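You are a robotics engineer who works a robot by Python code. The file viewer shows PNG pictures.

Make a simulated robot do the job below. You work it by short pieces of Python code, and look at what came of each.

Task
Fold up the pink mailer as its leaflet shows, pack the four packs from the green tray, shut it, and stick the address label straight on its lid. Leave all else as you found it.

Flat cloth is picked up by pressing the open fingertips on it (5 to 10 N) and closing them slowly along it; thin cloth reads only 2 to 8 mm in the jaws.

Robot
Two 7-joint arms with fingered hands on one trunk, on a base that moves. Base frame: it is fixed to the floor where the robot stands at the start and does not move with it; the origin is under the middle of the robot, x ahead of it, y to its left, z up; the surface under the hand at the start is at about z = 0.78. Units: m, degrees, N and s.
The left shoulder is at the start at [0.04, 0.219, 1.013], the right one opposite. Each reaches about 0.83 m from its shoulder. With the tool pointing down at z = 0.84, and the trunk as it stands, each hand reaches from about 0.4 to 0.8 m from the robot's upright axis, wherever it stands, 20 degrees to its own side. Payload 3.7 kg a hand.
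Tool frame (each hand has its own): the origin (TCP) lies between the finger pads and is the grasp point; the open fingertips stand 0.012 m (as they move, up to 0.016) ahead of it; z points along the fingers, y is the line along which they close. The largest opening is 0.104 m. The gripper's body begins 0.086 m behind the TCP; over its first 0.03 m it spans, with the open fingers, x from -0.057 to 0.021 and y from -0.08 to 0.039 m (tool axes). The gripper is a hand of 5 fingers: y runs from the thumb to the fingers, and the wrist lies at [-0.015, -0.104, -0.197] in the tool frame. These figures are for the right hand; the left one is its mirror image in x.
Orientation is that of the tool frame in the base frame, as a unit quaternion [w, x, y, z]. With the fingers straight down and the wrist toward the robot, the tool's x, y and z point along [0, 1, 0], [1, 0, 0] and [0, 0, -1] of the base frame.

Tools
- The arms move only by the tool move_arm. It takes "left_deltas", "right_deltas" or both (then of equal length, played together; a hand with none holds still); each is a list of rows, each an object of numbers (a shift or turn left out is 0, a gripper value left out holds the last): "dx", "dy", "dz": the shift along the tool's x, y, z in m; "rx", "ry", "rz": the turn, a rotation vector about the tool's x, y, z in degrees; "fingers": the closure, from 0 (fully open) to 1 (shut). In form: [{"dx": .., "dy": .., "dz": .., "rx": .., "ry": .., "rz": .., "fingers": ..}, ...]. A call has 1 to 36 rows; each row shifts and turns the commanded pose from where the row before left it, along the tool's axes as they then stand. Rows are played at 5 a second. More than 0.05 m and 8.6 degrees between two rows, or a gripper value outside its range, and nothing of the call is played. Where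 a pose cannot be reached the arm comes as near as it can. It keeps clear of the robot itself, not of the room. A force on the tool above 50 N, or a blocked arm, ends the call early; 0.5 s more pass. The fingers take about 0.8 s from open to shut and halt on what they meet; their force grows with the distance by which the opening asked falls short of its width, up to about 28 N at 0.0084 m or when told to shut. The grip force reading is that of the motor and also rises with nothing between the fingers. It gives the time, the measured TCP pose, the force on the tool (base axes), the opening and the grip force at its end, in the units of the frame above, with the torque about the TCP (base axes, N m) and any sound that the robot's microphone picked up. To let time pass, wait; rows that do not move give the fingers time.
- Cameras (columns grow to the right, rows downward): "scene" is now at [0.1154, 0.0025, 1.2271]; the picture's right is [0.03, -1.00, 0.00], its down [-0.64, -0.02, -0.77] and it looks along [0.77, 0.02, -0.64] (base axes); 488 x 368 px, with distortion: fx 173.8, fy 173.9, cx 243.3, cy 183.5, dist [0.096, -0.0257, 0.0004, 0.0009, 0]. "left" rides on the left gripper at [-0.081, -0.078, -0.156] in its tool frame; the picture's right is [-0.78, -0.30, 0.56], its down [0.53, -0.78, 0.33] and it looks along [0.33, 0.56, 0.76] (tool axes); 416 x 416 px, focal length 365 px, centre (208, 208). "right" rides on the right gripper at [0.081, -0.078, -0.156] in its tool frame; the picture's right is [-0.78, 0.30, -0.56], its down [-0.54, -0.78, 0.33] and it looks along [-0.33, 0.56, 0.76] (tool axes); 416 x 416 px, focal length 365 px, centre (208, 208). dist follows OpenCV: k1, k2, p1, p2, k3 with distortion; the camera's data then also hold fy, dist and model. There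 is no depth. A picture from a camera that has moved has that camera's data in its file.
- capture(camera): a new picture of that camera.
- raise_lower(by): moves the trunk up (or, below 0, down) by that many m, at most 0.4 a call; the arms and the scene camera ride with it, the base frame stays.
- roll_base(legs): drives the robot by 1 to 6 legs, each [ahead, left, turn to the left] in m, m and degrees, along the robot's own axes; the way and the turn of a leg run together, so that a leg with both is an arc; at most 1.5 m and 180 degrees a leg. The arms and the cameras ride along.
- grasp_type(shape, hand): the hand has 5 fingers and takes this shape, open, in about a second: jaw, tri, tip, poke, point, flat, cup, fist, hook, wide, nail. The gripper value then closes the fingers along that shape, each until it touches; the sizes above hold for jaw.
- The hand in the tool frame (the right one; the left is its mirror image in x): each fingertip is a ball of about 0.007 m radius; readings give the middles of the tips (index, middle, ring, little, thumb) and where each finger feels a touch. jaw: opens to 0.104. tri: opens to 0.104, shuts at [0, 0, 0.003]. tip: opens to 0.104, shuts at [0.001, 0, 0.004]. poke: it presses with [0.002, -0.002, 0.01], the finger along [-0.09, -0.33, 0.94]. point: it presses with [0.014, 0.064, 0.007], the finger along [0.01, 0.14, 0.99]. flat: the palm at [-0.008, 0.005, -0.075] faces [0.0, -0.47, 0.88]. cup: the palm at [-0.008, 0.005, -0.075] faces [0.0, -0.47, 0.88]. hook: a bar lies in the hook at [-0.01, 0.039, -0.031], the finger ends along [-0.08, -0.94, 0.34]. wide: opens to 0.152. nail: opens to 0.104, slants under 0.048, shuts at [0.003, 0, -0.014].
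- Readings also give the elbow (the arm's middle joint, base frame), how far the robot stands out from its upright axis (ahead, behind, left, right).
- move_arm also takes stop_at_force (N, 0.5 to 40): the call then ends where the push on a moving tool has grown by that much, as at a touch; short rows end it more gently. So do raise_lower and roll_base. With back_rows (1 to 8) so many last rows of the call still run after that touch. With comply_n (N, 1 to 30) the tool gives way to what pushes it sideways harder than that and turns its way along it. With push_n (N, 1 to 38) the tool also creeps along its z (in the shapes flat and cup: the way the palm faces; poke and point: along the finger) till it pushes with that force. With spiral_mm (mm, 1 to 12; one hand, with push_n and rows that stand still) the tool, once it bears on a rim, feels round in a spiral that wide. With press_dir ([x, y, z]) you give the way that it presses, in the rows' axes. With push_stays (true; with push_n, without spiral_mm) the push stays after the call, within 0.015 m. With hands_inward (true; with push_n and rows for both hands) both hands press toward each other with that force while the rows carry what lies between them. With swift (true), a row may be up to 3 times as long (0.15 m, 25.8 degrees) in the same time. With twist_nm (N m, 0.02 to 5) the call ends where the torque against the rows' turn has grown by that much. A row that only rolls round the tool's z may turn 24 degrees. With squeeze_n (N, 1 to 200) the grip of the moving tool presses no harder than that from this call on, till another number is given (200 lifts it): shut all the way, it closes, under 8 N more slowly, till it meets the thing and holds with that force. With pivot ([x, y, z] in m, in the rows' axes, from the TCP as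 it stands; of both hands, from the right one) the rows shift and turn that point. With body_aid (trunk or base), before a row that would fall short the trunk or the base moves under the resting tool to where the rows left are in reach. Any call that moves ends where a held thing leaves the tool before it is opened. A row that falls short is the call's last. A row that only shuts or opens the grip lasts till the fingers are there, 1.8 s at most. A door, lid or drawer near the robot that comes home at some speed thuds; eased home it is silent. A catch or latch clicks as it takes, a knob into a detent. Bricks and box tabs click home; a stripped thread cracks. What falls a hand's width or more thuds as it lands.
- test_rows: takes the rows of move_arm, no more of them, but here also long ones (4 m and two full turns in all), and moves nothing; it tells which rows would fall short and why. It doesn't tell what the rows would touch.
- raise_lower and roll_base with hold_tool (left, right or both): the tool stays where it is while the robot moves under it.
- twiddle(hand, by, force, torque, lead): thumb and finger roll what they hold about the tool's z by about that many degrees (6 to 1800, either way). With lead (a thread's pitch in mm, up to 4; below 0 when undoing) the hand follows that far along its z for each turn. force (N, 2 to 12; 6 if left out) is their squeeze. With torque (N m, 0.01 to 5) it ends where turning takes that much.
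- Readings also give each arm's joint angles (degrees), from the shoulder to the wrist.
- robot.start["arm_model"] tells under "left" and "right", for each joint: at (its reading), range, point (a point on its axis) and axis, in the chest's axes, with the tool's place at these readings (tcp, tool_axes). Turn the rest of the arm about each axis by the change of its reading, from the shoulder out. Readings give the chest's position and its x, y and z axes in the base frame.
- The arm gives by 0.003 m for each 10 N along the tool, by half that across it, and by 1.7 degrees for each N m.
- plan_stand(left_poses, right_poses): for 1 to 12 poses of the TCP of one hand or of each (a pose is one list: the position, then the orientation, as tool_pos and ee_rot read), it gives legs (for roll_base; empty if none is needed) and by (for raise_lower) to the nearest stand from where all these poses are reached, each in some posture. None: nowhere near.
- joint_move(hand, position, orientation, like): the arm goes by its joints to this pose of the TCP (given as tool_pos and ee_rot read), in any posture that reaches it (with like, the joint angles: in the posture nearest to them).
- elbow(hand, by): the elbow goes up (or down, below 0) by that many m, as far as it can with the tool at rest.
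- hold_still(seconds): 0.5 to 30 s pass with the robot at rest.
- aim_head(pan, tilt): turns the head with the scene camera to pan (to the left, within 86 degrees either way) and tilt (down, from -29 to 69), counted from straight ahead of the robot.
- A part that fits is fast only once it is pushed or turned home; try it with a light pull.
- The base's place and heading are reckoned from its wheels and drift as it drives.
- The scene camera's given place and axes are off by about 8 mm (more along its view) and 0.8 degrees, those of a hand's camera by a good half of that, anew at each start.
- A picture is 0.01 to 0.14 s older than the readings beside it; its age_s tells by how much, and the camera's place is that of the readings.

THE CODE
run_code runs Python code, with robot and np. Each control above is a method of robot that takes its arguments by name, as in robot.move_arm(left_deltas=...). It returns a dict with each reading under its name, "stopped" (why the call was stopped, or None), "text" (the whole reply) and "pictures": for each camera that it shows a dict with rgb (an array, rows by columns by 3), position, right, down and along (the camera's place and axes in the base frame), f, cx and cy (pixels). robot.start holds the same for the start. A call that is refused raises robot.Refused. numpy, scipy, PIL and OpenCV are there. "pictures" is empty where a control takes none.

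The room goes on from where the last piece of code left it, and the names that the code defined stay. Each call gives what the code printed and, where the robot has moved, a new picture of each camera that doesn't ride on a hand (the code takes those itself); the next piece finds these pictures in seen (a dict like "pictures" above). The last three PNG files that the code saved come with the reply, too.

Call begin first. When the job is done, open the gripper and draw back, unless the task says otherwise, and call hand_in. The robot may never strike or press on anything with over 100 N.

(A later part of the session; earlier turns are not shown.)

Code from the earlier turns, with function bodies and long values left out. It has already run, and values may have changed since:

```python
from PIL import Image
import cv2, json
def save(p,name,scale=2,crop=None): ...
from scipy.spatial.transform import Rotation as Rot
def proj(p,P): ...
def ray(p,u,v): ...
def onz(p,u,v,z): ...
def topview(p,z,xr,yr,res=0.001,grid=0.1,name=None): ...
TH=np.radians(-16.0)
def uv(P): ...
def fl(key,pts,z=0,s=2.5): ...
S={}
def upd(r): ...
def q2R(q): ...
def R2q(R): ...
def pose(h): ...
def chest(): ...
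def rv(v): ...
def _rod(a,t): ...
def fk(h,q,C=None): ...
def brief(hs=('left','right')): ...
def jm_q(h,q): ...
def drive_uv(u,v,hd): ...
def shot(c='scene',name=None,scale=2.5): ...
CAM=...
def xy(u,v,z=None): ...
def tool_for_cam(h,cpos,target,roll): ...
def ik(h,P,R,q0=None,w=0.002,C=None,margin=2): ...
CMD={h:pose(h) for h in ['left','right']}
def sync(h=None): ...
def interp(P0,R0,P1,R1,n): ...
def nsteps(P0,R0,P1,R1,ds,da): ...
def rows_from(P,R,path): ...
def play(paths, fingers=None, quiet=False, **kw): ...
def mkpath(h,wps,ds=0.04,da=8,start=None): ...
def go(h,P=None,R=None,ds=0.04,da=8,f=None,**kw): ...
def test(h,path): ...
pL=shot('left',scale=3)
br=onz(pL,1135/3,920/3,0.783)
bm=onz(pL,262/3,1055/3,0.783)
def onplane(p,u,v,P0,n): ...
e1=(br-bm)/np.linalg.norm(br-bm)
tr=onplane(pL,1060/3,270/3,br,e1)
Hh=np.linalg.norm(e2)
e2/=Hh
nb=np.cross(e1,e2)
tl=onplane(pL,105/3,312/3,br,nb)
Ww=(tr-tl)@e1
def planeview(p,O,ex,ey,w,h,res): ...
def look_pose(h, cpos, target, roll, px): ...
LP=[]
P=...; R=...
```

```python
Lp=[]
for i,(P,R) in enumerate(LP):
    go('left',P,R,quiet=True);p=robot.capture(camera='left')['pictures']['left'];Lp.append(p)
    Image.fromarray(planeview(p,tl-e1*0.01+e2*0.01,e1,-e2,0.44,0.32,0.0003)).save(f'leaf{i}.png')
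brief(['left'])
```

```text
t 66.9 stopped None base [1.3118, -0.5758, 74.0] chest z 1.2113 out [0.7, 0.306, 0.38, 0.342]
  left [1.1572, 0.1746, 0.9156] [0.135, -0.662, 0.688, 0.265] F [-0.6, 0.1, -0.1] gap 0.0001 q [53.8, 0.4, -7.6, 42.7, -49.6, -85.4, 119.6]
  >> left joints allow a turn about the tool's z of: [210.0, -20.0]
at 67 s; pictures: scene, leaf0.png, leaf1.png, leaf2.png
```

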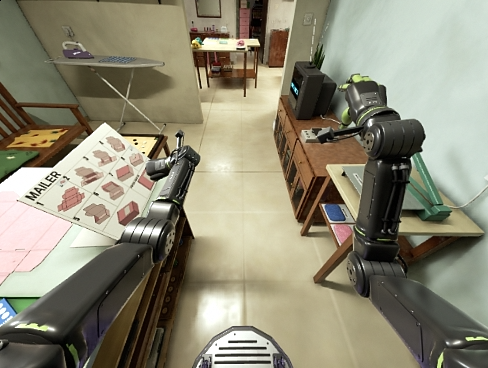

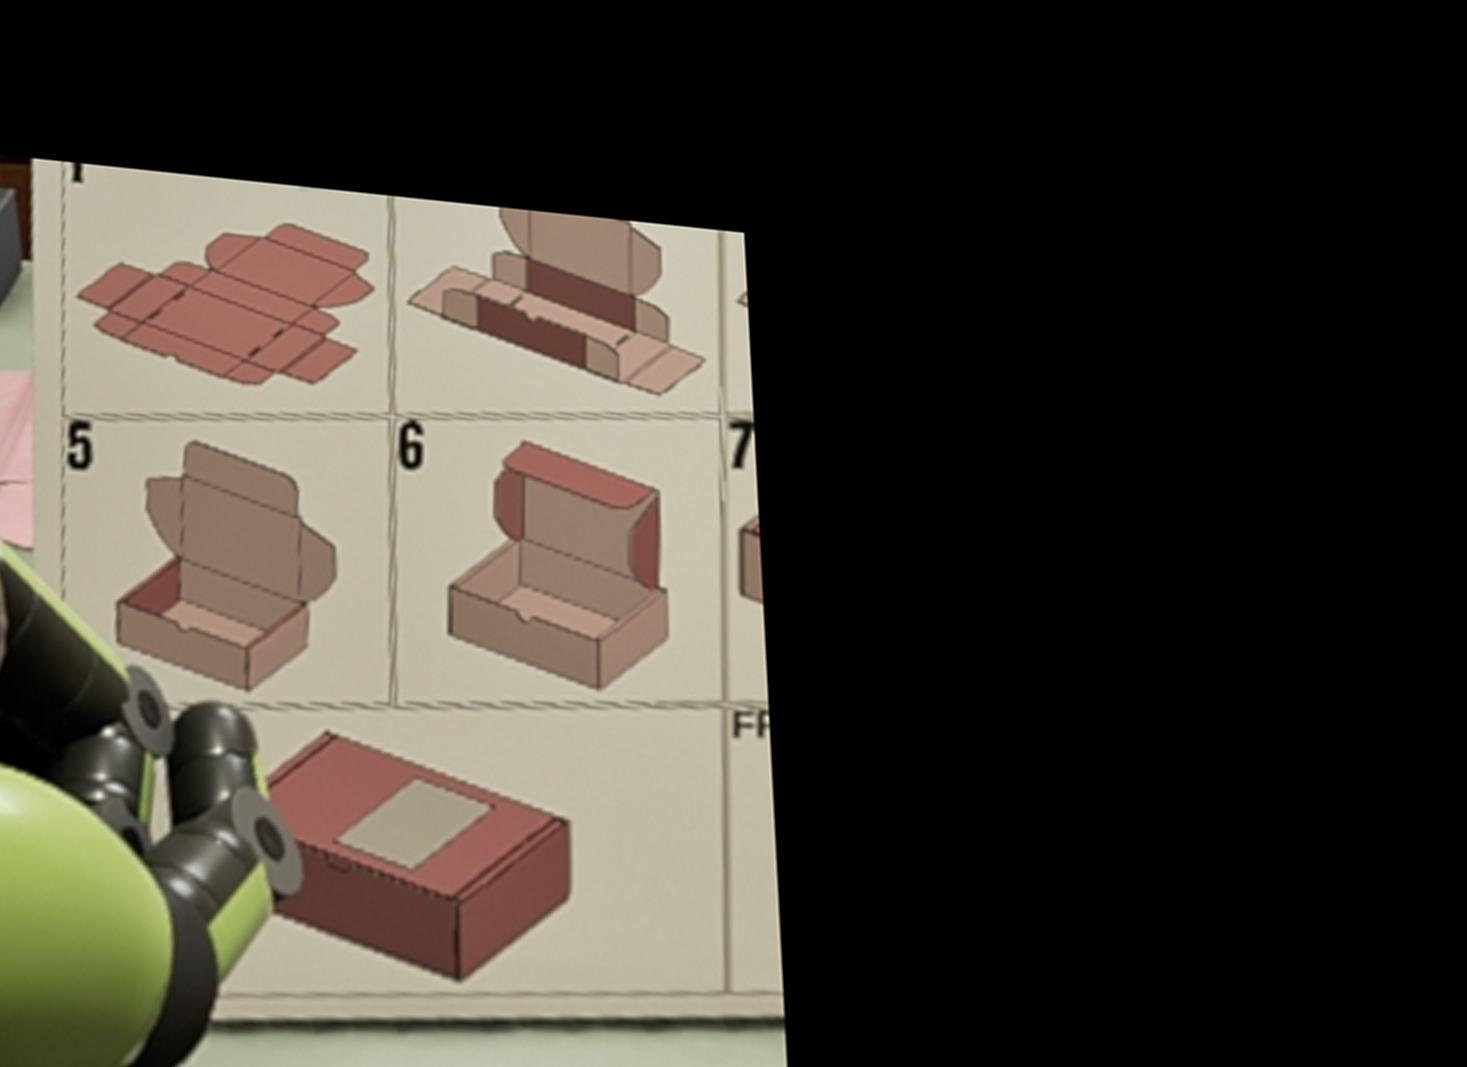

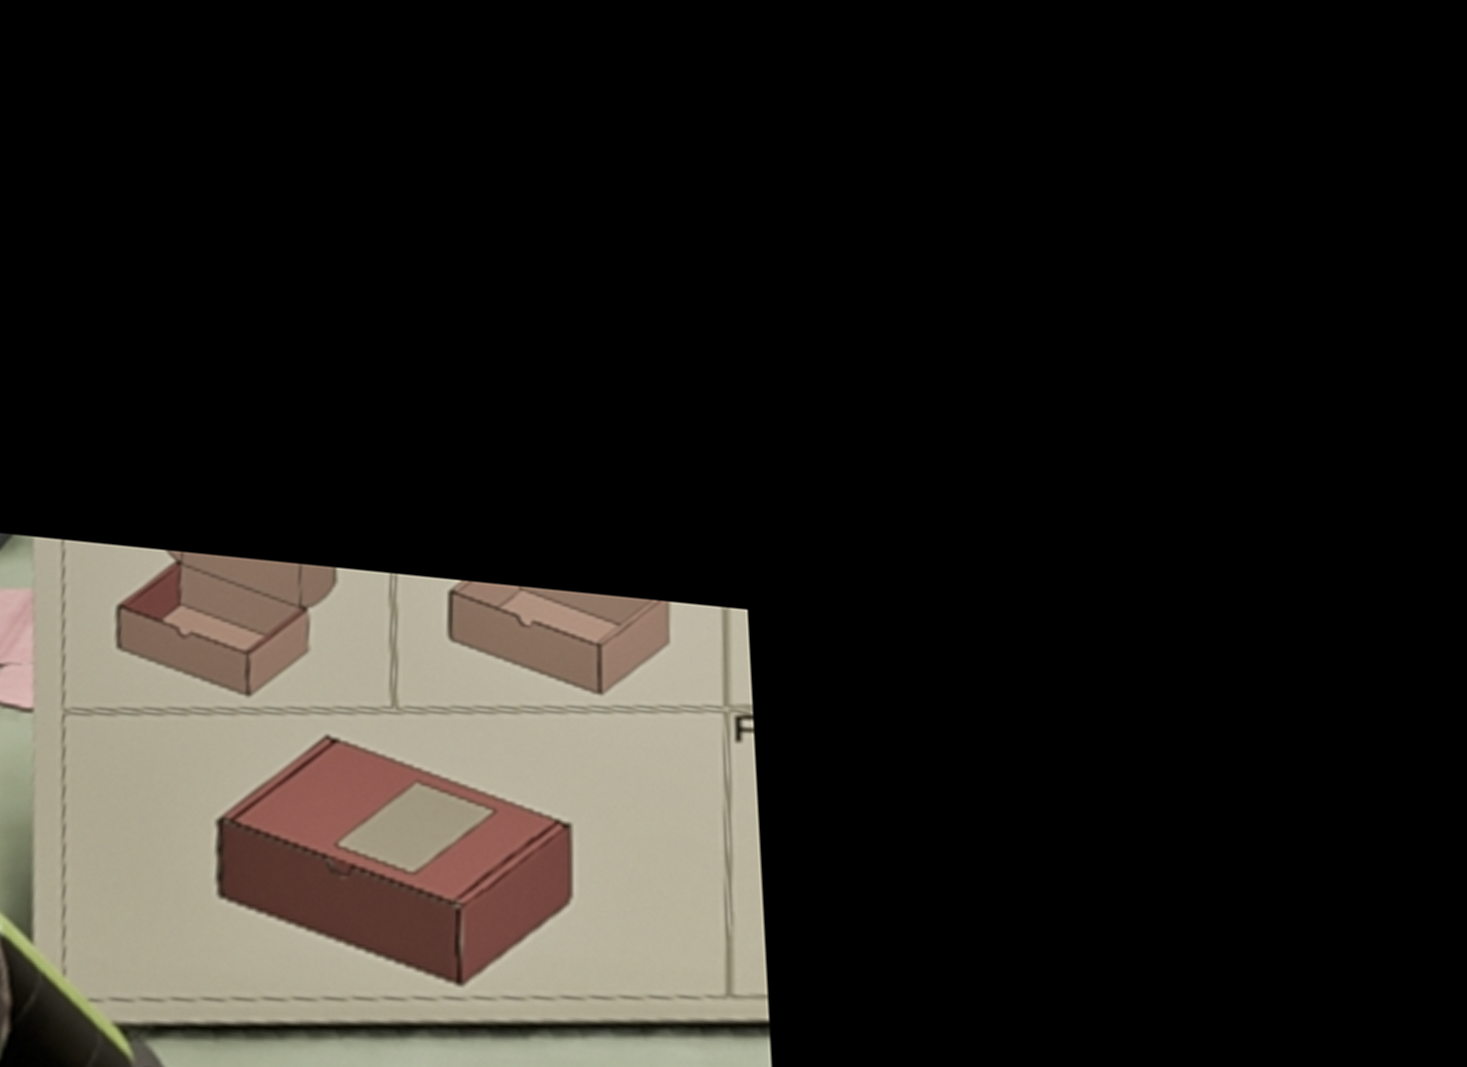

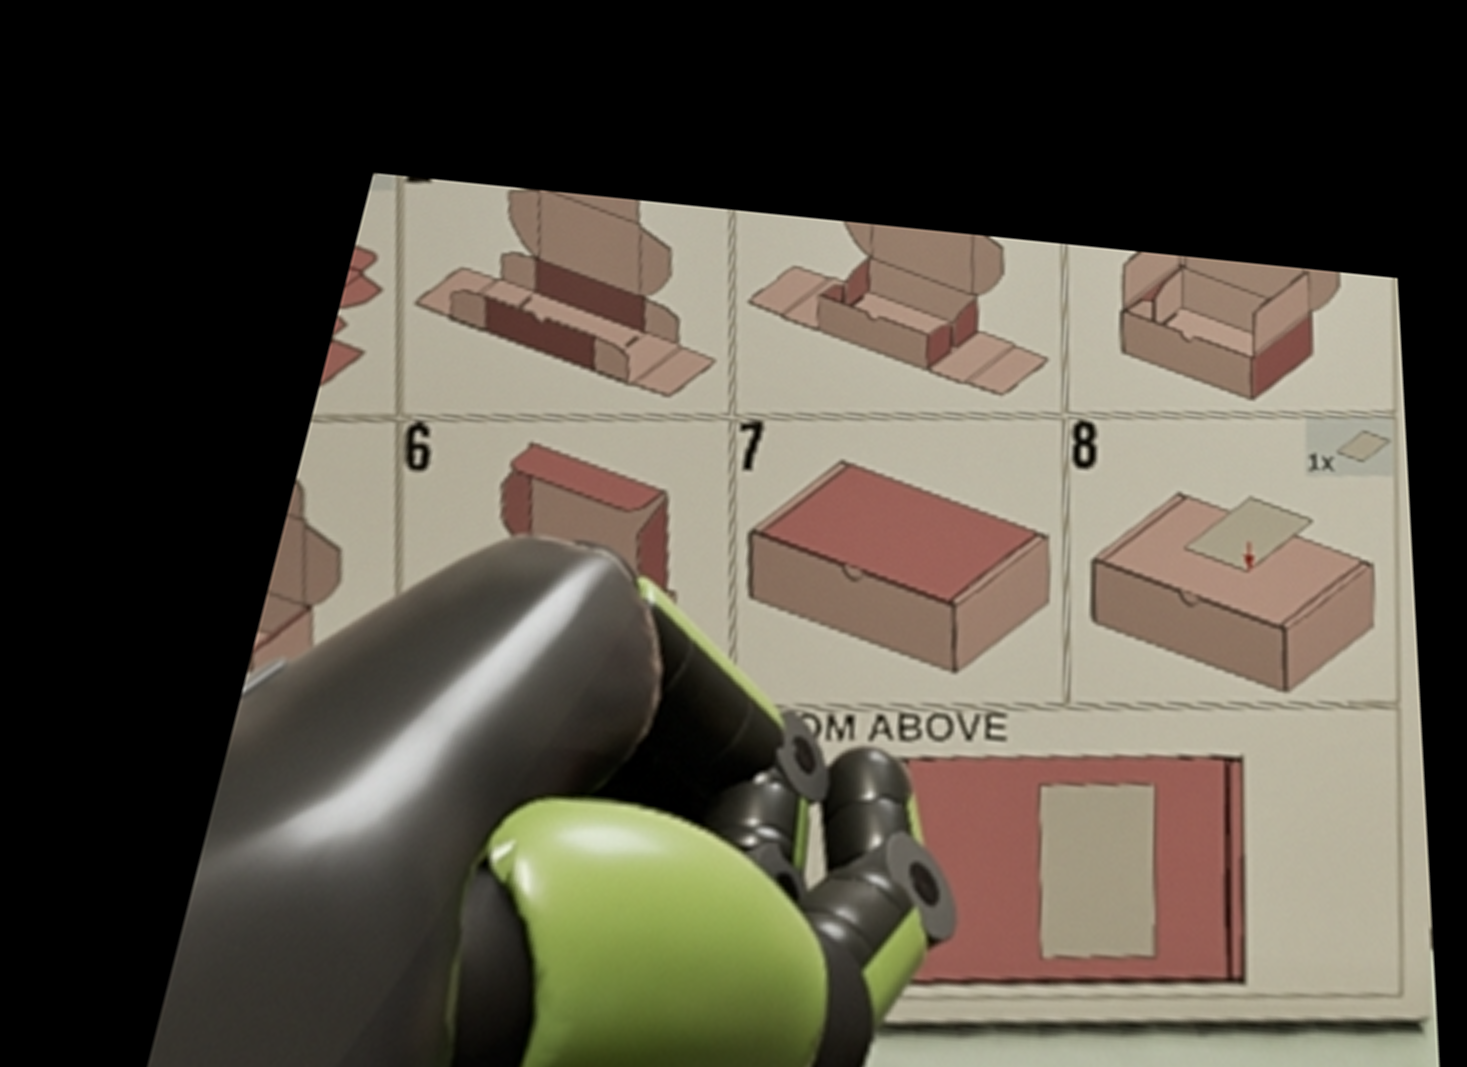

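```python
for i,(a,b) in enumerate([(0.68,0.78),(0.65,0.2)]):
    T=tl+e1*Ww*a-e2*Hh*b
    P,R=look_pose('left',T+nb*0.29-e1*0.04,T,0,(260,90))
    go('left',P,R,quiet=True);p=robot.capture(camera='left')['pictures']['left'];Lp.append(p)
    Image.fromarray(planeview(p,tl-e1*0.01+e2*0.01,e1,-e2,0.44,0.32,0.0003)).save(f'leaf{i}.png')
brief(['left'])
```

```text
t 69.7 stopped None base [1.3119, -0.5758, 74.0] chest z 1.2098 out [0.675, 0.307, 0.422, 0.342]
  left [1.1111, 0.1623, 0.9725] [0.149, -0.657, 0.694, 0.254] F [0.1, 0.0, -0.8] gap 0.0001 q [49.6, 9.9, -12.0, 64.1, -37.8, -94.5, 108.0]
  >> left joints allow a turn about the tool's z of: [240.0, -60.0]
at 70 s; pictures: scene, leaf0.png, leaf1.png
```

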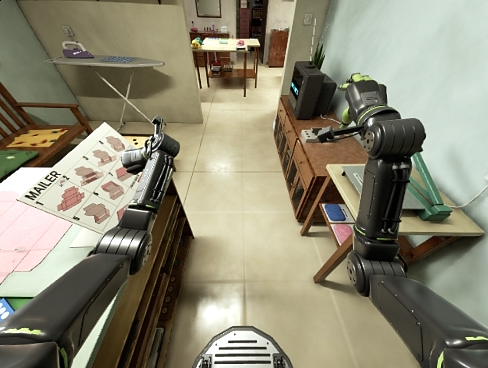

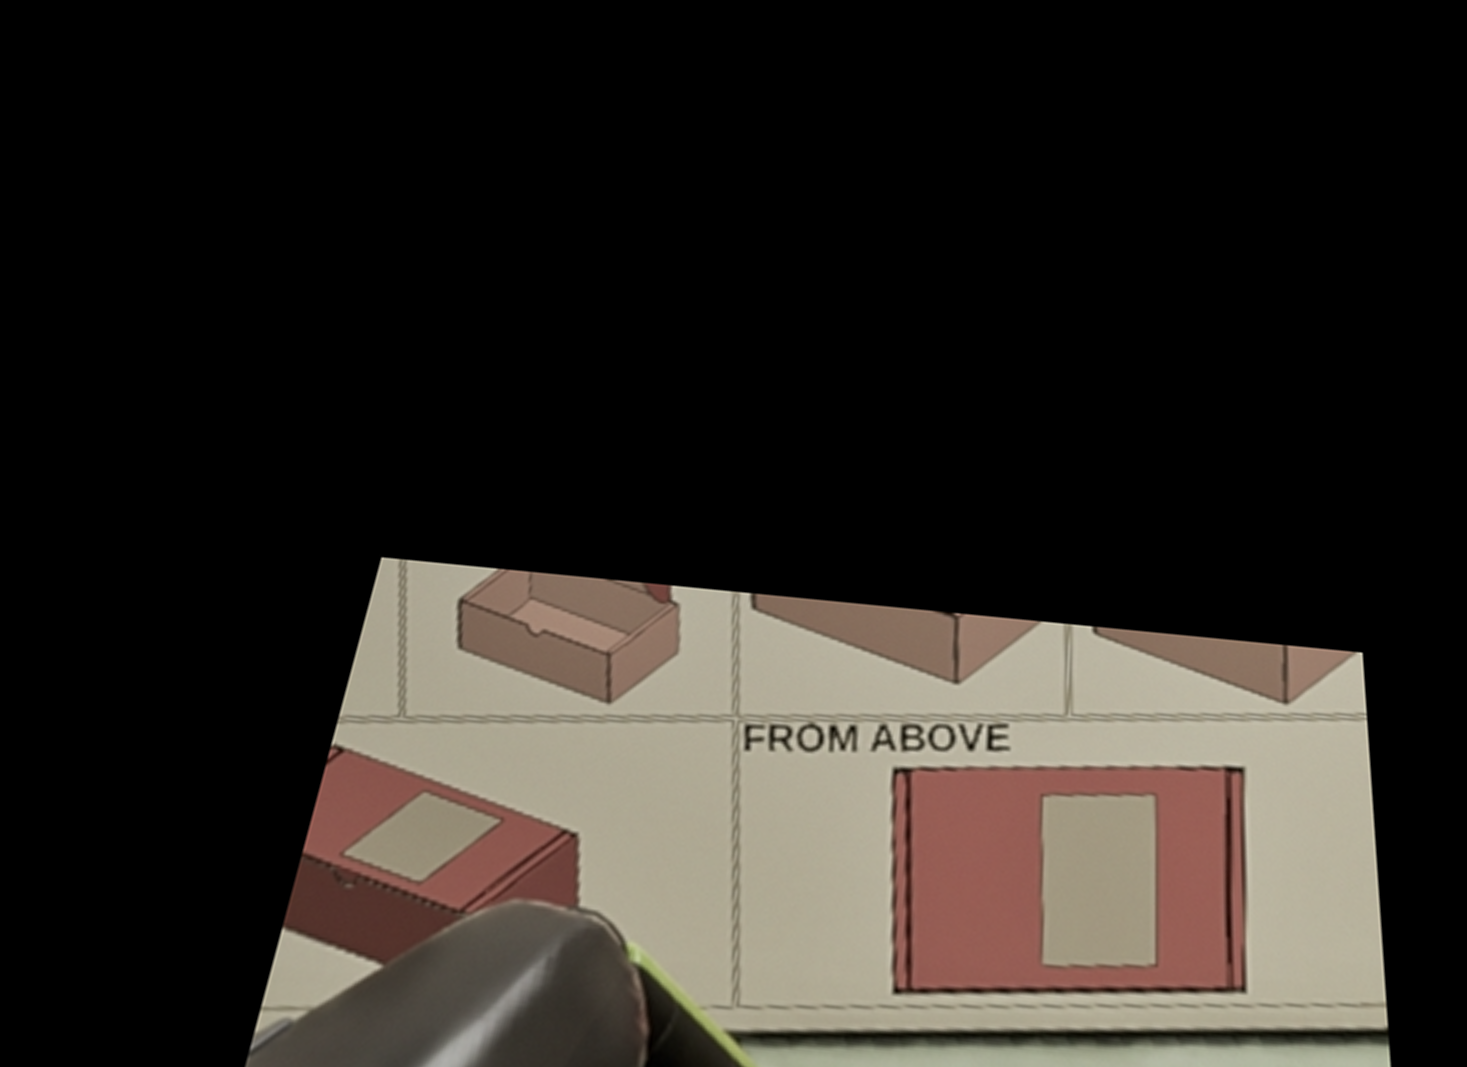

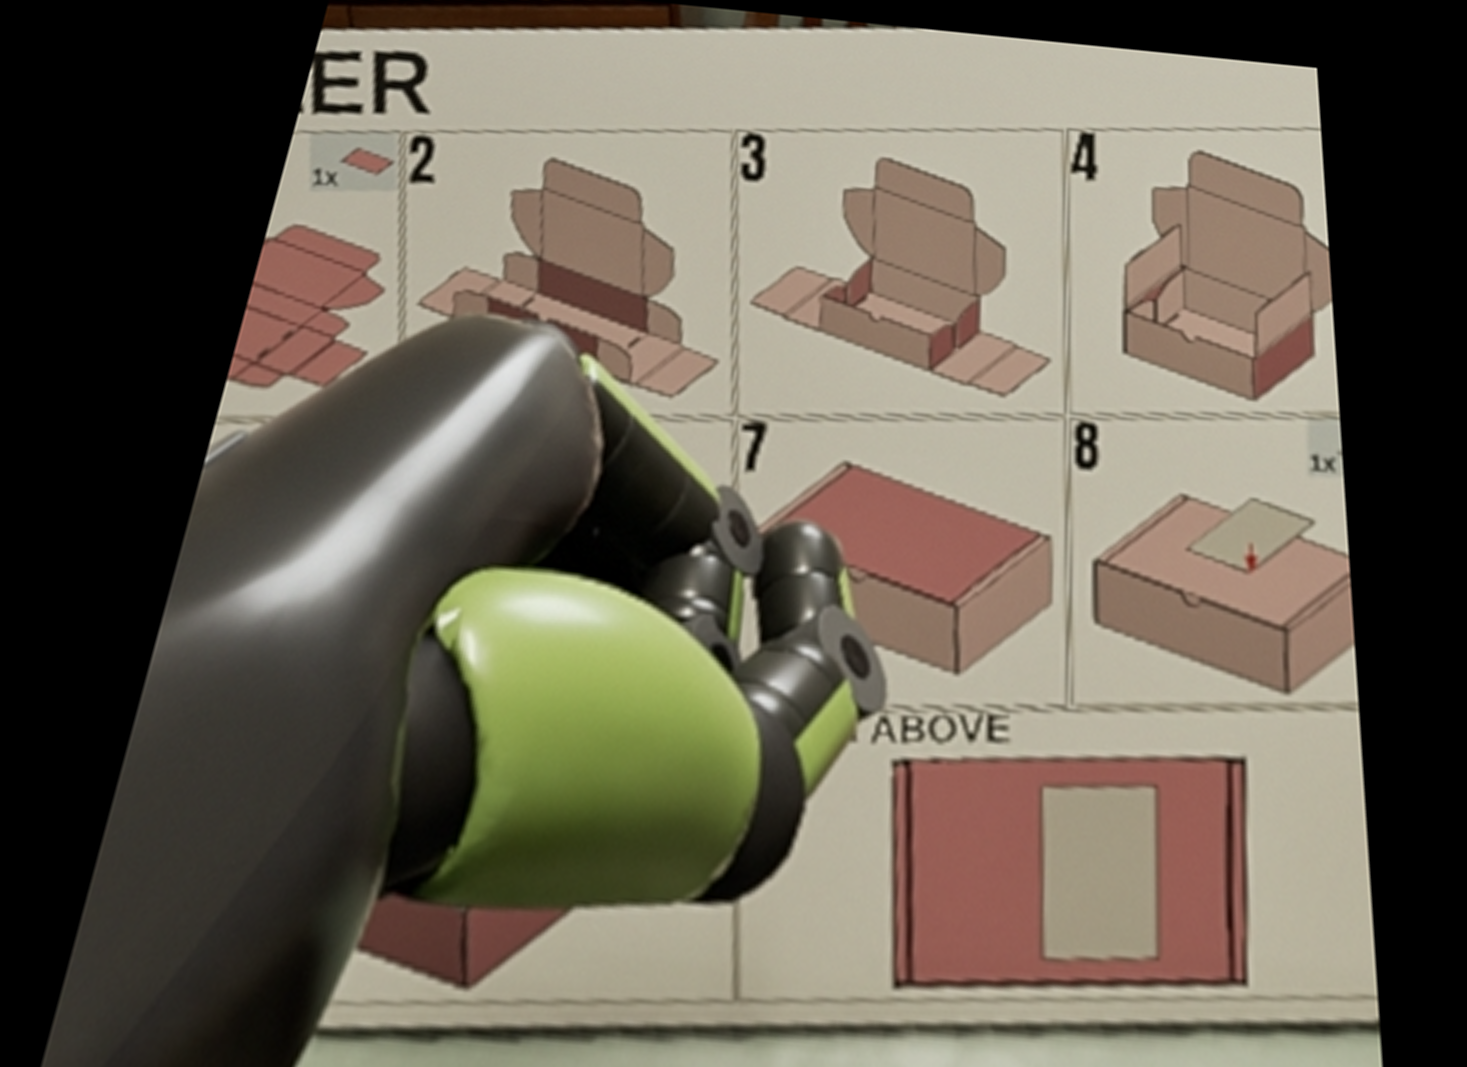

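```python
P,R,_=fk('left',[40,10,0,115,0,-65,0])
Pm=CMD['left'][0]+xy(0.08,0,0.1)
play({'left':mkpath('left',[(Pm,None),(P,R)])})
print(S['left_elbow'])
drive_uv(1.38,-0.61,90)
drive_uv(0.55,-0.61,90)
sync()
pA=shot(name='a.png')
```

```text
t 73.8 stopped None base [1.3118, -0.5758, 74.0] chest z 1.2118 out [0.67, 0.306, 0.508, 0.342]
  left [1.2248, 0.0958, 1.2033] [-0.021, 0.103, 0.885, 0.454] F [-0.1, 0.1, 0.2] gap 0.0001 q [49.3, 43.2, -30.4, 115.3, 2.3, -63.5, 41.7]
  >> left joints allow a turn about the tool's z of: [230.0, -210.0]
[0.9651, -0.2362, 1.0712]
t 76.9 stopped None base [1.1607, -0.9692, 74.0] chest z 1.2132 out [0.67, 0.306, 0.508, 0.342]
uv [ 1.383 -0.612]
t 82.2 stopped None base [0.3401, -0.723, 72.7] chest z 1.2124 out [0.67, 0.306, 0.509, 0.341]
uv [ 0.526 -0.601]
at 82 s; pictures: scene, a.png
```

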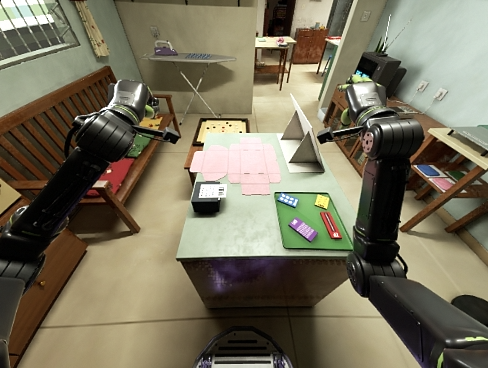

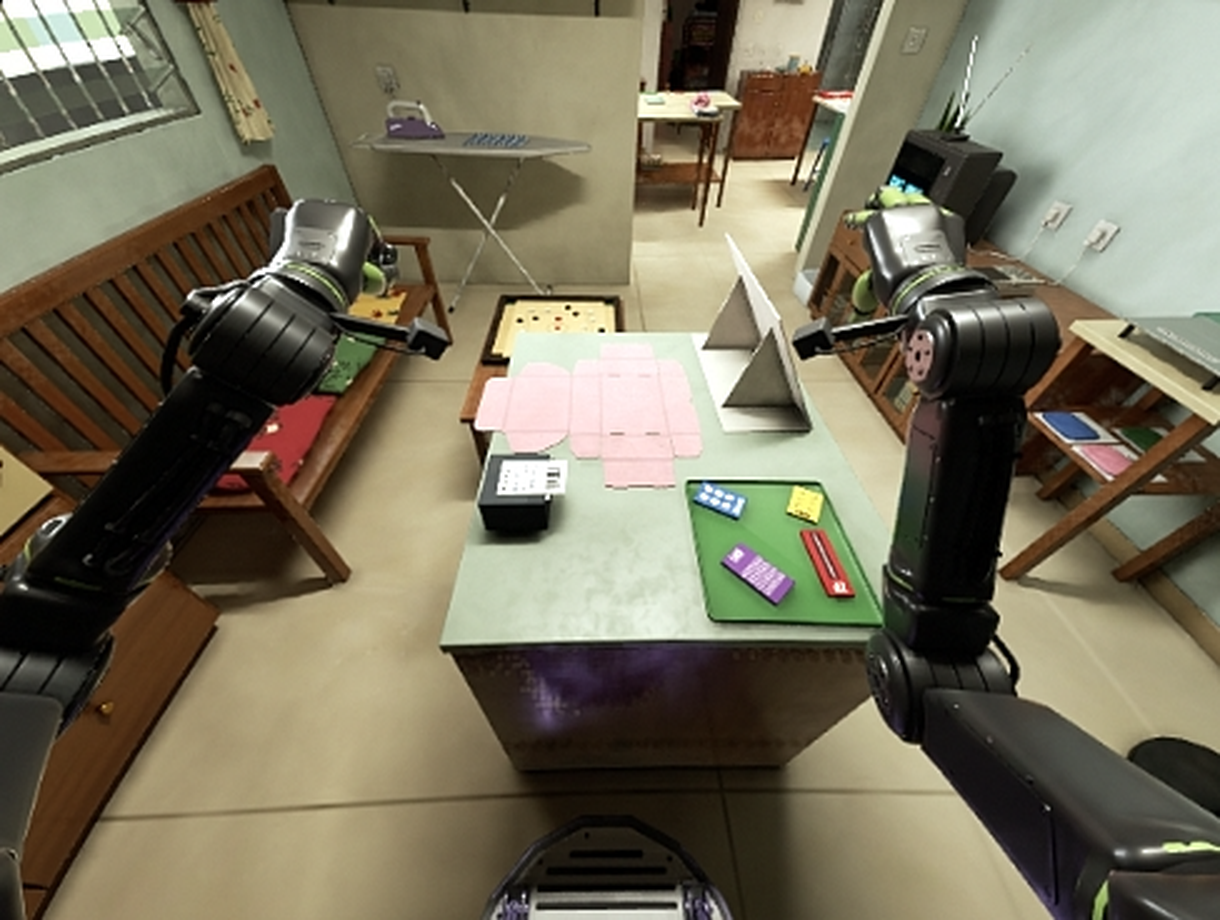

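```python
HP=np.array([[0.006,0.059,0.01],[-0.043,0.06,-0.01],[0,-0.06,0.01],[0.024,0.074,0.011],[-0.058,0.074,0.011],[-0.058,0.04,-0.1],[0.024,0.04,-0.1],[-0.058,-0.08,-0.1],[0.024,-0.08,-0.1],[0.1,-0.1,-0.17],[0.1,-0.06,-0.14],[-0.015,-0.104,-0.197],[-0.015,-0.15,-0.17],[-0.06,-0.104,-0.197],[0.03,-0.104,-0.197]])
def hpts(h,P,R):
    a=HP.copy()
    if h=='left': a[:,0]*=-1
    return a@R.T+P
def search_look(cpos,T,px=None,hs=('left','right'),zmin=0.86):
    out=[]
    for h in hs:
        for roll in range(-180,180,20):
            P,R=look_pose(h,cpos,T,roll,px or ((260,120) if h=='left' else (156,120)))
            zm=hpts(h,P,R)[:,2].min()
            if zm<zmin: continue
            q,e1_,e2_=ik(h,P,R)
            if e1_<0.003 and e2_<1: 
                out.append((h,roll,P,R,q));print(h,roll,uv(P),P[2].round(3),'zmin',zm.round(3),q.round(),'elb',fk(h,q)[2][3].round(2))
    return out
o=search_look(xy(0.55,-0.17,1.05),xy(0.44,0.02,0.84))
```

```text
left -180 [ 0.481 -0.004] 0.987 zmin 0.909 [  70.   -6.  -76.   61.   17. -103.  -54.] elb [ 0.28 -0.35  1.11]
left -160 [0.508 0.001] 0.978 zmin 0.901 [  69.   -9.  -81.   58.   17. -101.  -70.] elb [ 0.29 -0.36  1.11]
left -140 [ 0.531 -0.001] 0.963 zmin 0.882 [  69.  -10.  -87.   58.   18. -100.  -84.] elb [ 0.3  -0.37  1.1 ]
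left 20 [ 0.467 -0.126] 0.884 zmin 0.862 [  27.   10.  -47.  111.  -13. -104.   85.] elb [ 0.15 -0.46  0.94]
left 40 [ 0.444 -0.123] 0.899 zmin 0.885 [  38.   18.  -54.  110.    2. -108.   74.] elb [ 0.12 -0.41  0.98]
left 60 [ 0.425 -0.113] 0.918 zmin 0.902 [  45.   19.  -55.  107.    9. -110.   56.] elb [ 0.13 -0.38  1.01]
left 80 [ 0.414 -0.097] 0.938 zmin 0.909 [  54.   18.  -60.  101.   16. -111.   39.] elb [ 0.14 -0.35  1.04]
left 100 [ 0.412 -0.076] 0.958 zmin 0.915 [  60.   15.  -63.   93.   19. -111.   20.] elb [ 0.16 -0.34  1.07]
left 120 [ 0.419 -0.054] 0.974 zmin 0.918 [  63.   10.  -64.   84.   18. -111.   -1.] elb [ 0.19 -0.34  1.08]
left 140 [ 0.434 -0.033] 0.985 zmin 0.918 [  67.    4.  -68.   76.   18. -109.  -19.] elb [ 0.22 -0.34  1.09]
left 160 [ 0.456 -0.015] 0.99 zmin 0.914 [  69.   -1.  -72.   67.   17. -106.  -37.] elb [ 0.25 -0.34  1.1 ]
right -180 [ 0.437 -0.026] 0.986 zmin 0.907 [ 62.   3. -75.  89.  20. -75. -92.] elb [ 0.64 -0.48  1.07]
right -160 [ 0.46  -0.009] 0.989 zmin 0.914 [ 62.   3. -70.  85.  24. -76. -79.] elb [ 0.64 -0.48  1.07]
right -140 [0.487 0.001] 0.984 zmin 0.917 [ 57.   1. -57.  83.  22. -79. -72.] elb [ 0.63 -0.49  1.05]
right -120 [0.513 0.005] 0.973 zmin 0.917 [ 52.  -1. -45.  81.  20. -81. -64.] elb [ 0.62 -0.5   1.03]
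right -100 [ 0.536 -0.   ] 0.957 zmin 0.914 [ 49.  -0. -38.  82.  21. -82. -52.] elb [ 0.62 -0.51  1.02]
right -80 [ 0.554 -0.012] 0.937 zmin 0.908 [ 45.   0. -31.  83.  22. -82. -39.] elb [ 0.62 -0.52  1.  ]
right -60 [ 0.563 -0.03 ] 0.916 zmin 0.9 [ 39.   0. -25.  86.  22. -82. -26.] elb [ 0.62 -0.54  0.98]
right -40 [ 0.563 -0.051] 0.897 zmin 0.883 [ 32.  -1. -19.  90.  22. -81. -13.] elb [ 0.6  -0.57  0.96]
right 160 [ 0.419 -0.047] 0.976 zmin 0.899 [  61.    5.  -81.   93.   16.  -73. -104.] elb [ 0.65 -0.48  1.06]
at 82 s; pictures: none, as the robot has not moved
```

```python
h,roll,P,R,q=[x for x in o if x[0]=='left' and x[1]==120][0]
print(test('left',mkpath('left',[(P,R)]))[:150])
go('left',P,R)
pD=shot('left',scale=3)
```

```text
every row is in reach
left fingertips at the last pose, as now bent (base frame): [[0.432, -0.19, 1.007], [0.426, -0.18, 1.017], [0.425, -0.173, 1.032
t 85.0 stopped None base [0.3401, -0.723, 72.7] chest z 1.2129 out [0.67, 0.305, 0.33, 0.343]
  left [0.3895, -0.1704, 0.9746] [-0.442, 0.405, 0.798, -0.061] F [0.2, -0.7, 0.5] gap 0.0001 q [65.9, 10.7, -67.8, 85.0, 21.6, -110.4, 2.4]
  >> left joints allow a turn about the tool's z of: [80.0, -30.0]
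at 85 s; pictures: scene, left.png
```

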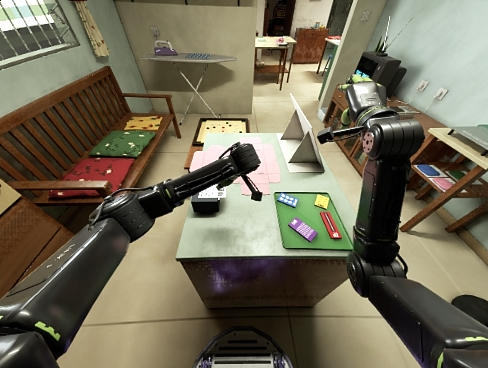

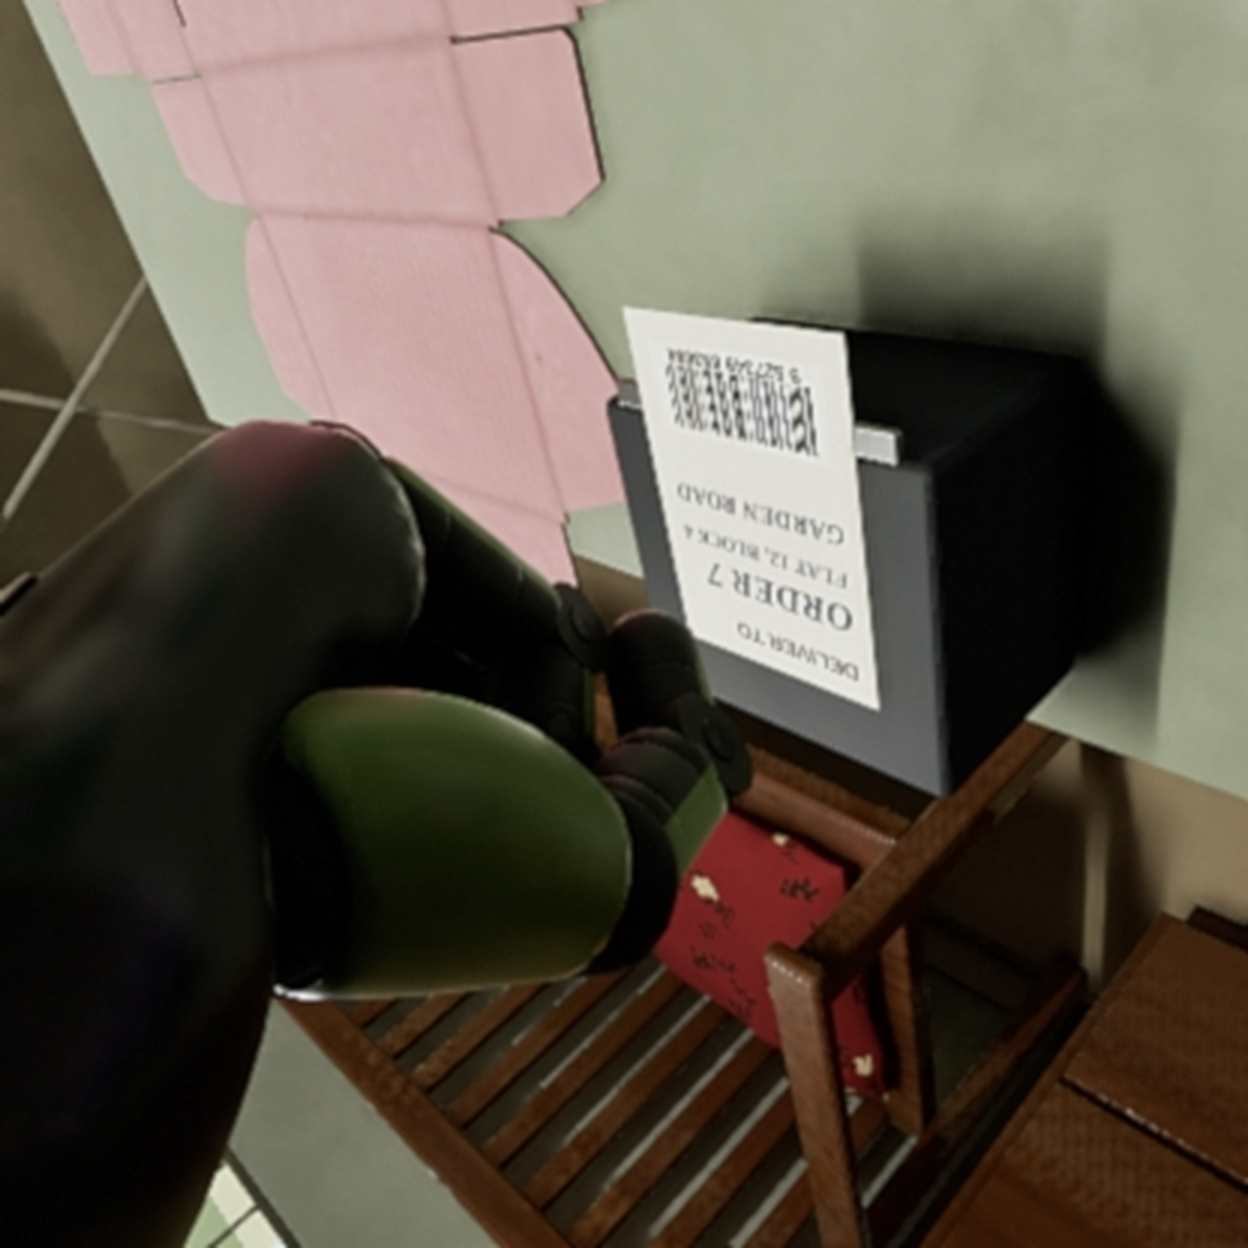

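```python
for nm,(u_,v_),z in [('sofa leg',(345,578),0),('locker',(218,622),0),('locker2',(20,890),0),('arm',(275,462),0.6),('ctable',(460,423),0.42),('tableNR',(441,648),0.78),('tableNL',(513,333),0.78)]:
    print(nm,uv(onz(pA,u_/2.5,v_/2.5,z)))
P,R,_=fk('left',[40,10,0,115,0,-65,0])
play({'left':mkpath('left',[(CMD['left'][0]+[0,0,0.1],None),(P,R)])})
upd(robot.elbow(hand='left',by=-0.1));print(S['left_elbow'])
drive_uv(-0.08,-0.61,90)
drive_uv(-0.08,-0.3,45)
upd(robot.aim_head(pan=30,tilt=50))
pA=shot(name='a.png')
```

```text
sofa leg [-0.383  0.349]
locker [-0.711  0.21 ]
locker2 [-0.783 -0.404]
arm [-0.299  0.331]
ctable [0.034 0.691]
tableNR [ 0.295 -0.228]
tableNL [0.278 0.66 ]
t 88.8 stopped None base [0.34, -0.723, 72.7] chest z 1.2133 out [0.67, 0.306, 0.548, 0.342]
  left [0.2645, -0.0514, 1.2062] [-0.018, 0.115, 0.885, 0.452] F [0.0, 0.4, 0.6] gap 0.0001 q [67.1, 55.4, -55.4, 115.3, 4.4, -62.8, 60.8]
  >> left joints allow a turn about the tool's z of: [240.0, -210.0]
[0.0209, -0.3768, 1.0506]
t 94.3 stopped None base [-0.2471, -0.5751, 73.9] chest z 1.2131 out [0.67, 0.306, 0.482, 0.342]
uv [-0.079 -0.621]
t 97.3 stopped None base [-0.0467, -0.3239, 27.4] chest z 1.2143 out [0.671, 0.305, 0.482, 0.342]
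uv [ 0.044 -0.324]
at 99 s; pictures: scene, a.png
```

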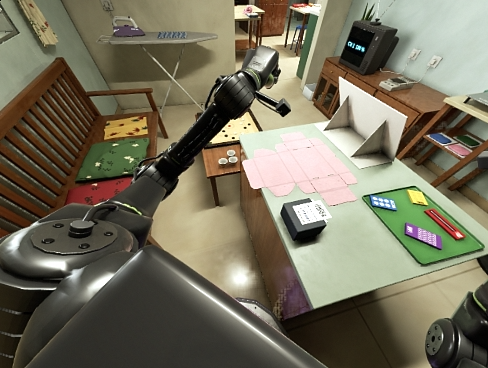

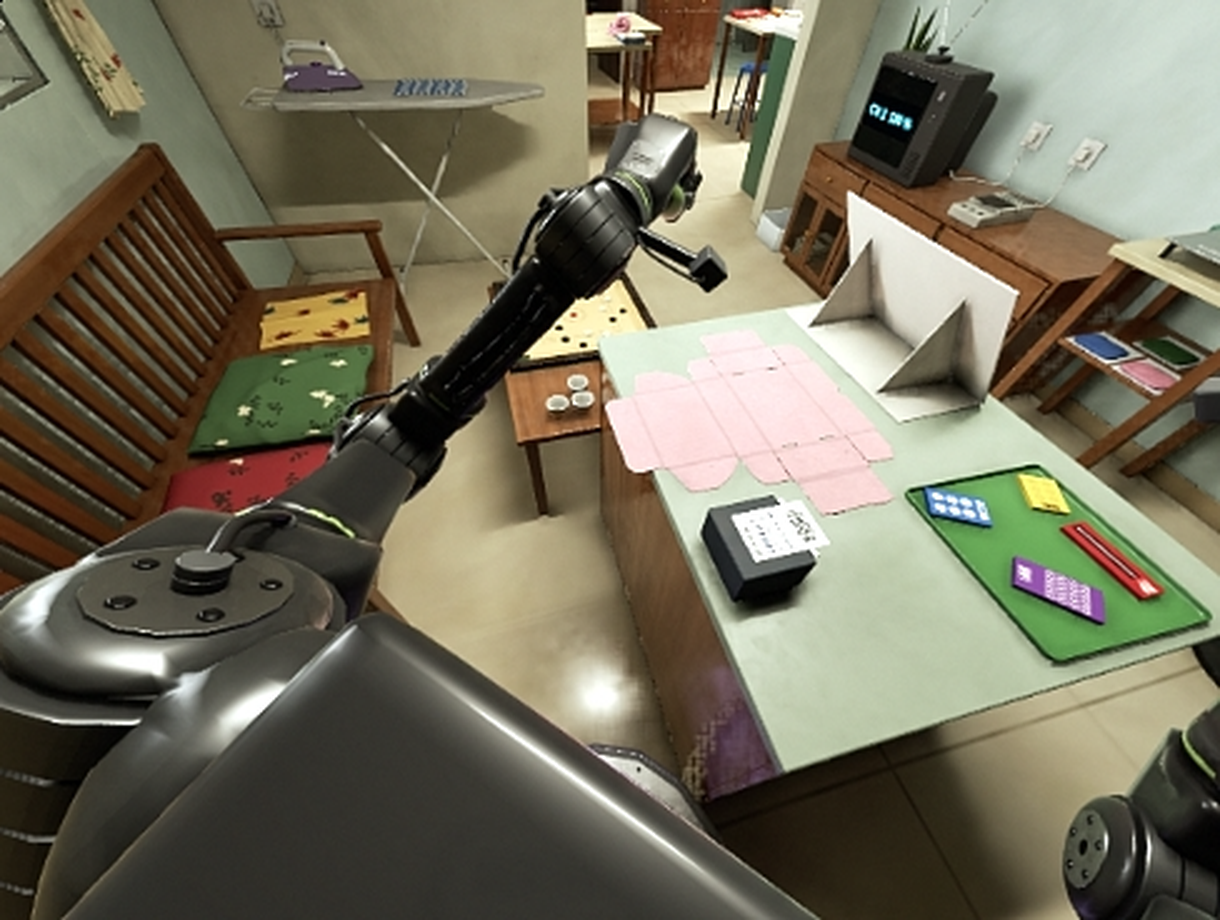

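```python
def drive_uv(u,v,hd=None,turn_first=False):
    x,y=xy(u,v)
    def turn():
        if hd is None: return
        t=float((hd+np.degrees(TH)-S['robot x, y, heading'][2]+180)%360-180)
        if abs(t)>0.7: upd(robot.roll_base(legs=[[0,0,t]]))
    if turn_first: turn()
    bx,by,bh=S['robot x, y, heading'];a=np.radians(bh)
    dx,dy=x-bx,y-by
    upd(robot.roll_base(legs=[[float(dx*np.cos(a)+dy*np.sin(a)),float(-dx*np.sin(a)+dy*np.cos(a)),0]]))
    if not turn_first and not S['stopped']: turn()
    brief([]);print('uv',uv(S['robot x, y, heading']));sync()
drive_uv(-0.06,-0.33,10)
drive_uv(-0.04,0.17)
upd(robot.aim_head(pan=86,tilt=50))
pA=shot(name='a.png')
upd(robot.aim_head(pan=5,tilt=55))
pB=shot(name='b.png')
```

```text
t 102.5 stopped None base [-0.1527, -0.3016, -6.8] chest z 1.2127 out [0.67, 0.306, 0.482, 0.342]
uv [-0.064 -0.332]
t 106.1 stopped None base [0.011, 0.1886, -6.7] chest z 1.2127 out [0.671, 0.306, 0.482, 0.341]
uv [-0.041  0.184]
at 110 s; pictures: scene, a.png, b.png
```

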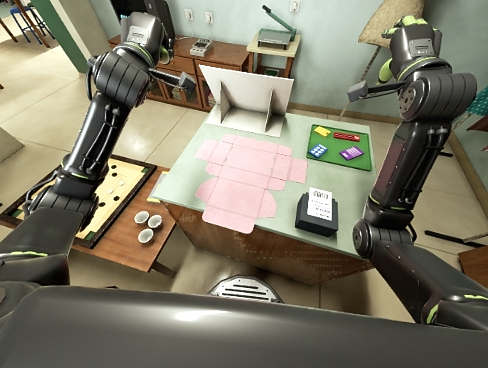

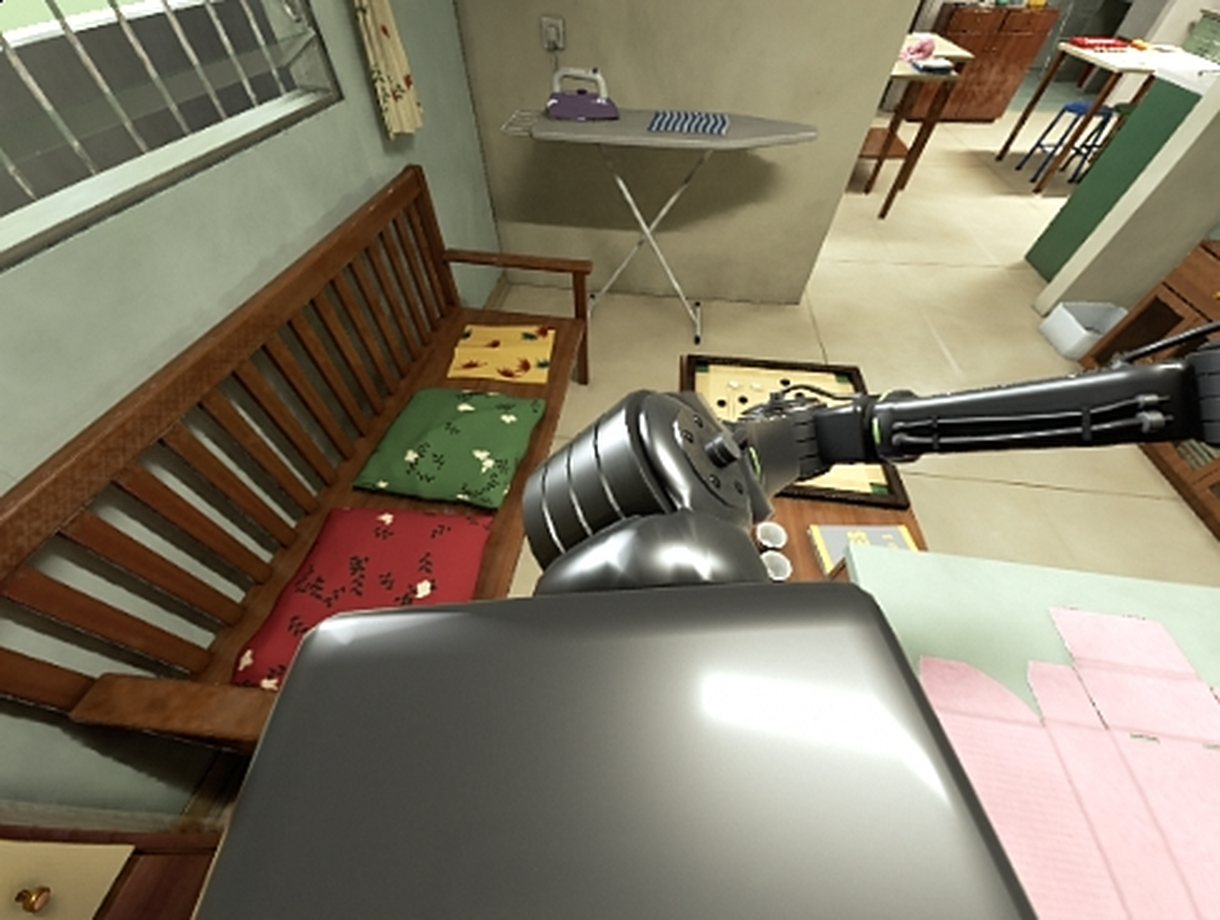

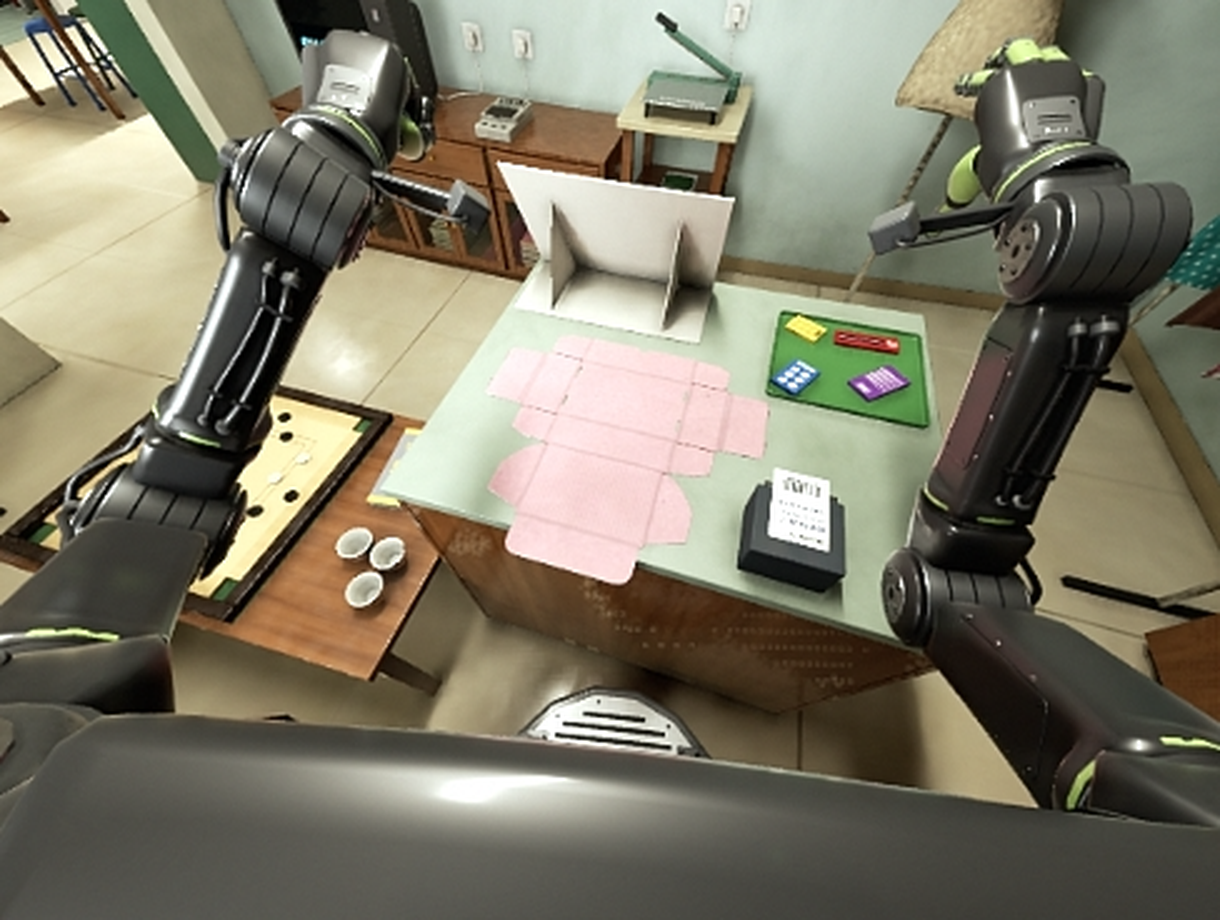

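```python
RT=rv([0,0,np.degrees(TH)])
def W(p): return RT@np.array(p,float)      # table frame -> base frame
def Ti(p): return RT.T@np.array(p,float)
def ori(z,y):
    z=np.array(z,float);z/=np.linalg.norm(z);y=np.array(y,float);y=y-z*(y@z);y/=np.linalg.norm(y)
    return RT@np.array([np.cross(y,z),y,z]).T
def down(yaw=0,pitch=0,roll=0):
    # tool down, y (thumb->fingers) along yaw; pitch>0 tips the fingers forward; roll about forward axis
    return RT@rv([0,0,yaw])@rv([roll,0,0])@rv([0,-pitch,0])@np.array([[0,1,0],[1,0,0],[0,0,-1.]]).T
upd(robot.elbow(hand='right',by=0.12))
upd(robot.grasp_type(shape='fist',hand='right'))
sync()
def both(wl,wr,ds=0.04,da=8,fl=None,fr=None,**kw):
    # wl, wr lists of waypoints of equal count, synchronised
    pl,pr=[],[];L=CMD['left'];Rr=CMD['right']
    for a,b in zip(wl,wr):
        a=(L[0] if a[0] is None else np.array(a[0],float),L[1] if a[1] is None else a[1]);b=(Rr[0] if b[0] is None else np.array(b[0],float),Rr[1] if b[1] is None else b[1])
        n=max(nsteps(*L,*a,ds,da),nsteps(*Rr,*b,ds,da))
        pl+=interp(*L,*a,n);pr+=interp(*Rr,*b,n);L,Rr=a,b
    f={}
    if fl is not None:f['left']=fl
    if fr is not None:f['right']=fr
    return play({'left':pl,'right':pr},fingers=f or None,**kw)
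both([(W([0.55,0.52,1.02]),down(0,0))],[(W([0.55,0.12,1.02]),down(20,0))])
upd(robot.raise_lower(by=-0.08));sync();brief()
upd(robot.aim_head(pan=3,tilt=42))
pl=shot('left');pr=shot('right')
```

```text
t 115.6 stopped None base [0.011, 0.1887, -6.7] chest z 1.2125 out [0.685, 0.305, 0.437, 0.462]
  left [0.6744, 0.348, 1.0182] [0.001, 0.799, 0.602, -0.003] F [0.4, 0.3, 0.1] gap 0.0001 q [58.9, 28.5, -30.5, 78.3, 40.5, -84.3, 12.3]
  right [0.5634, -0.036, 1.0176] [-0.001, 0.682, 0.731, 0.001] F [-0.7, -0.4, -0.1] gap 0.0003 q [62.7, 34.0, -50.0, 97.2, 45.9, -84.8, 35.5]
  >> left joints allow a turn about the tool's z of: [70.0, -110.0] | right joints allow a turn about the tool's z of: [130.0, -110.0]
t 117.2 stopped None base [0.011, 0.1887, -6.7] chest z 1.1337 out [0.684, 0.361, 0.439, 0.464]
  left [0.6728, 0.3492, 0.9396] [0.001, 0.799, 0.602, -0.002] F [-0.3, -0.6, -0.1] gap 0.0001 q [58.9, 28.8, -31.1, 78.3, 40.8, -83.8, 12.6]
  right [0.5647, -0.0357, 0.9391] [0.0, 0.682, 0.731, 0.001] F [0.5, 0.4, 0.1] gap 0.0003 q [63.4, 34.4, -51.1, 96.9, 46.4, -84.0, 35.9]
at 118 s; pictures: scene, left.png, right.png
```

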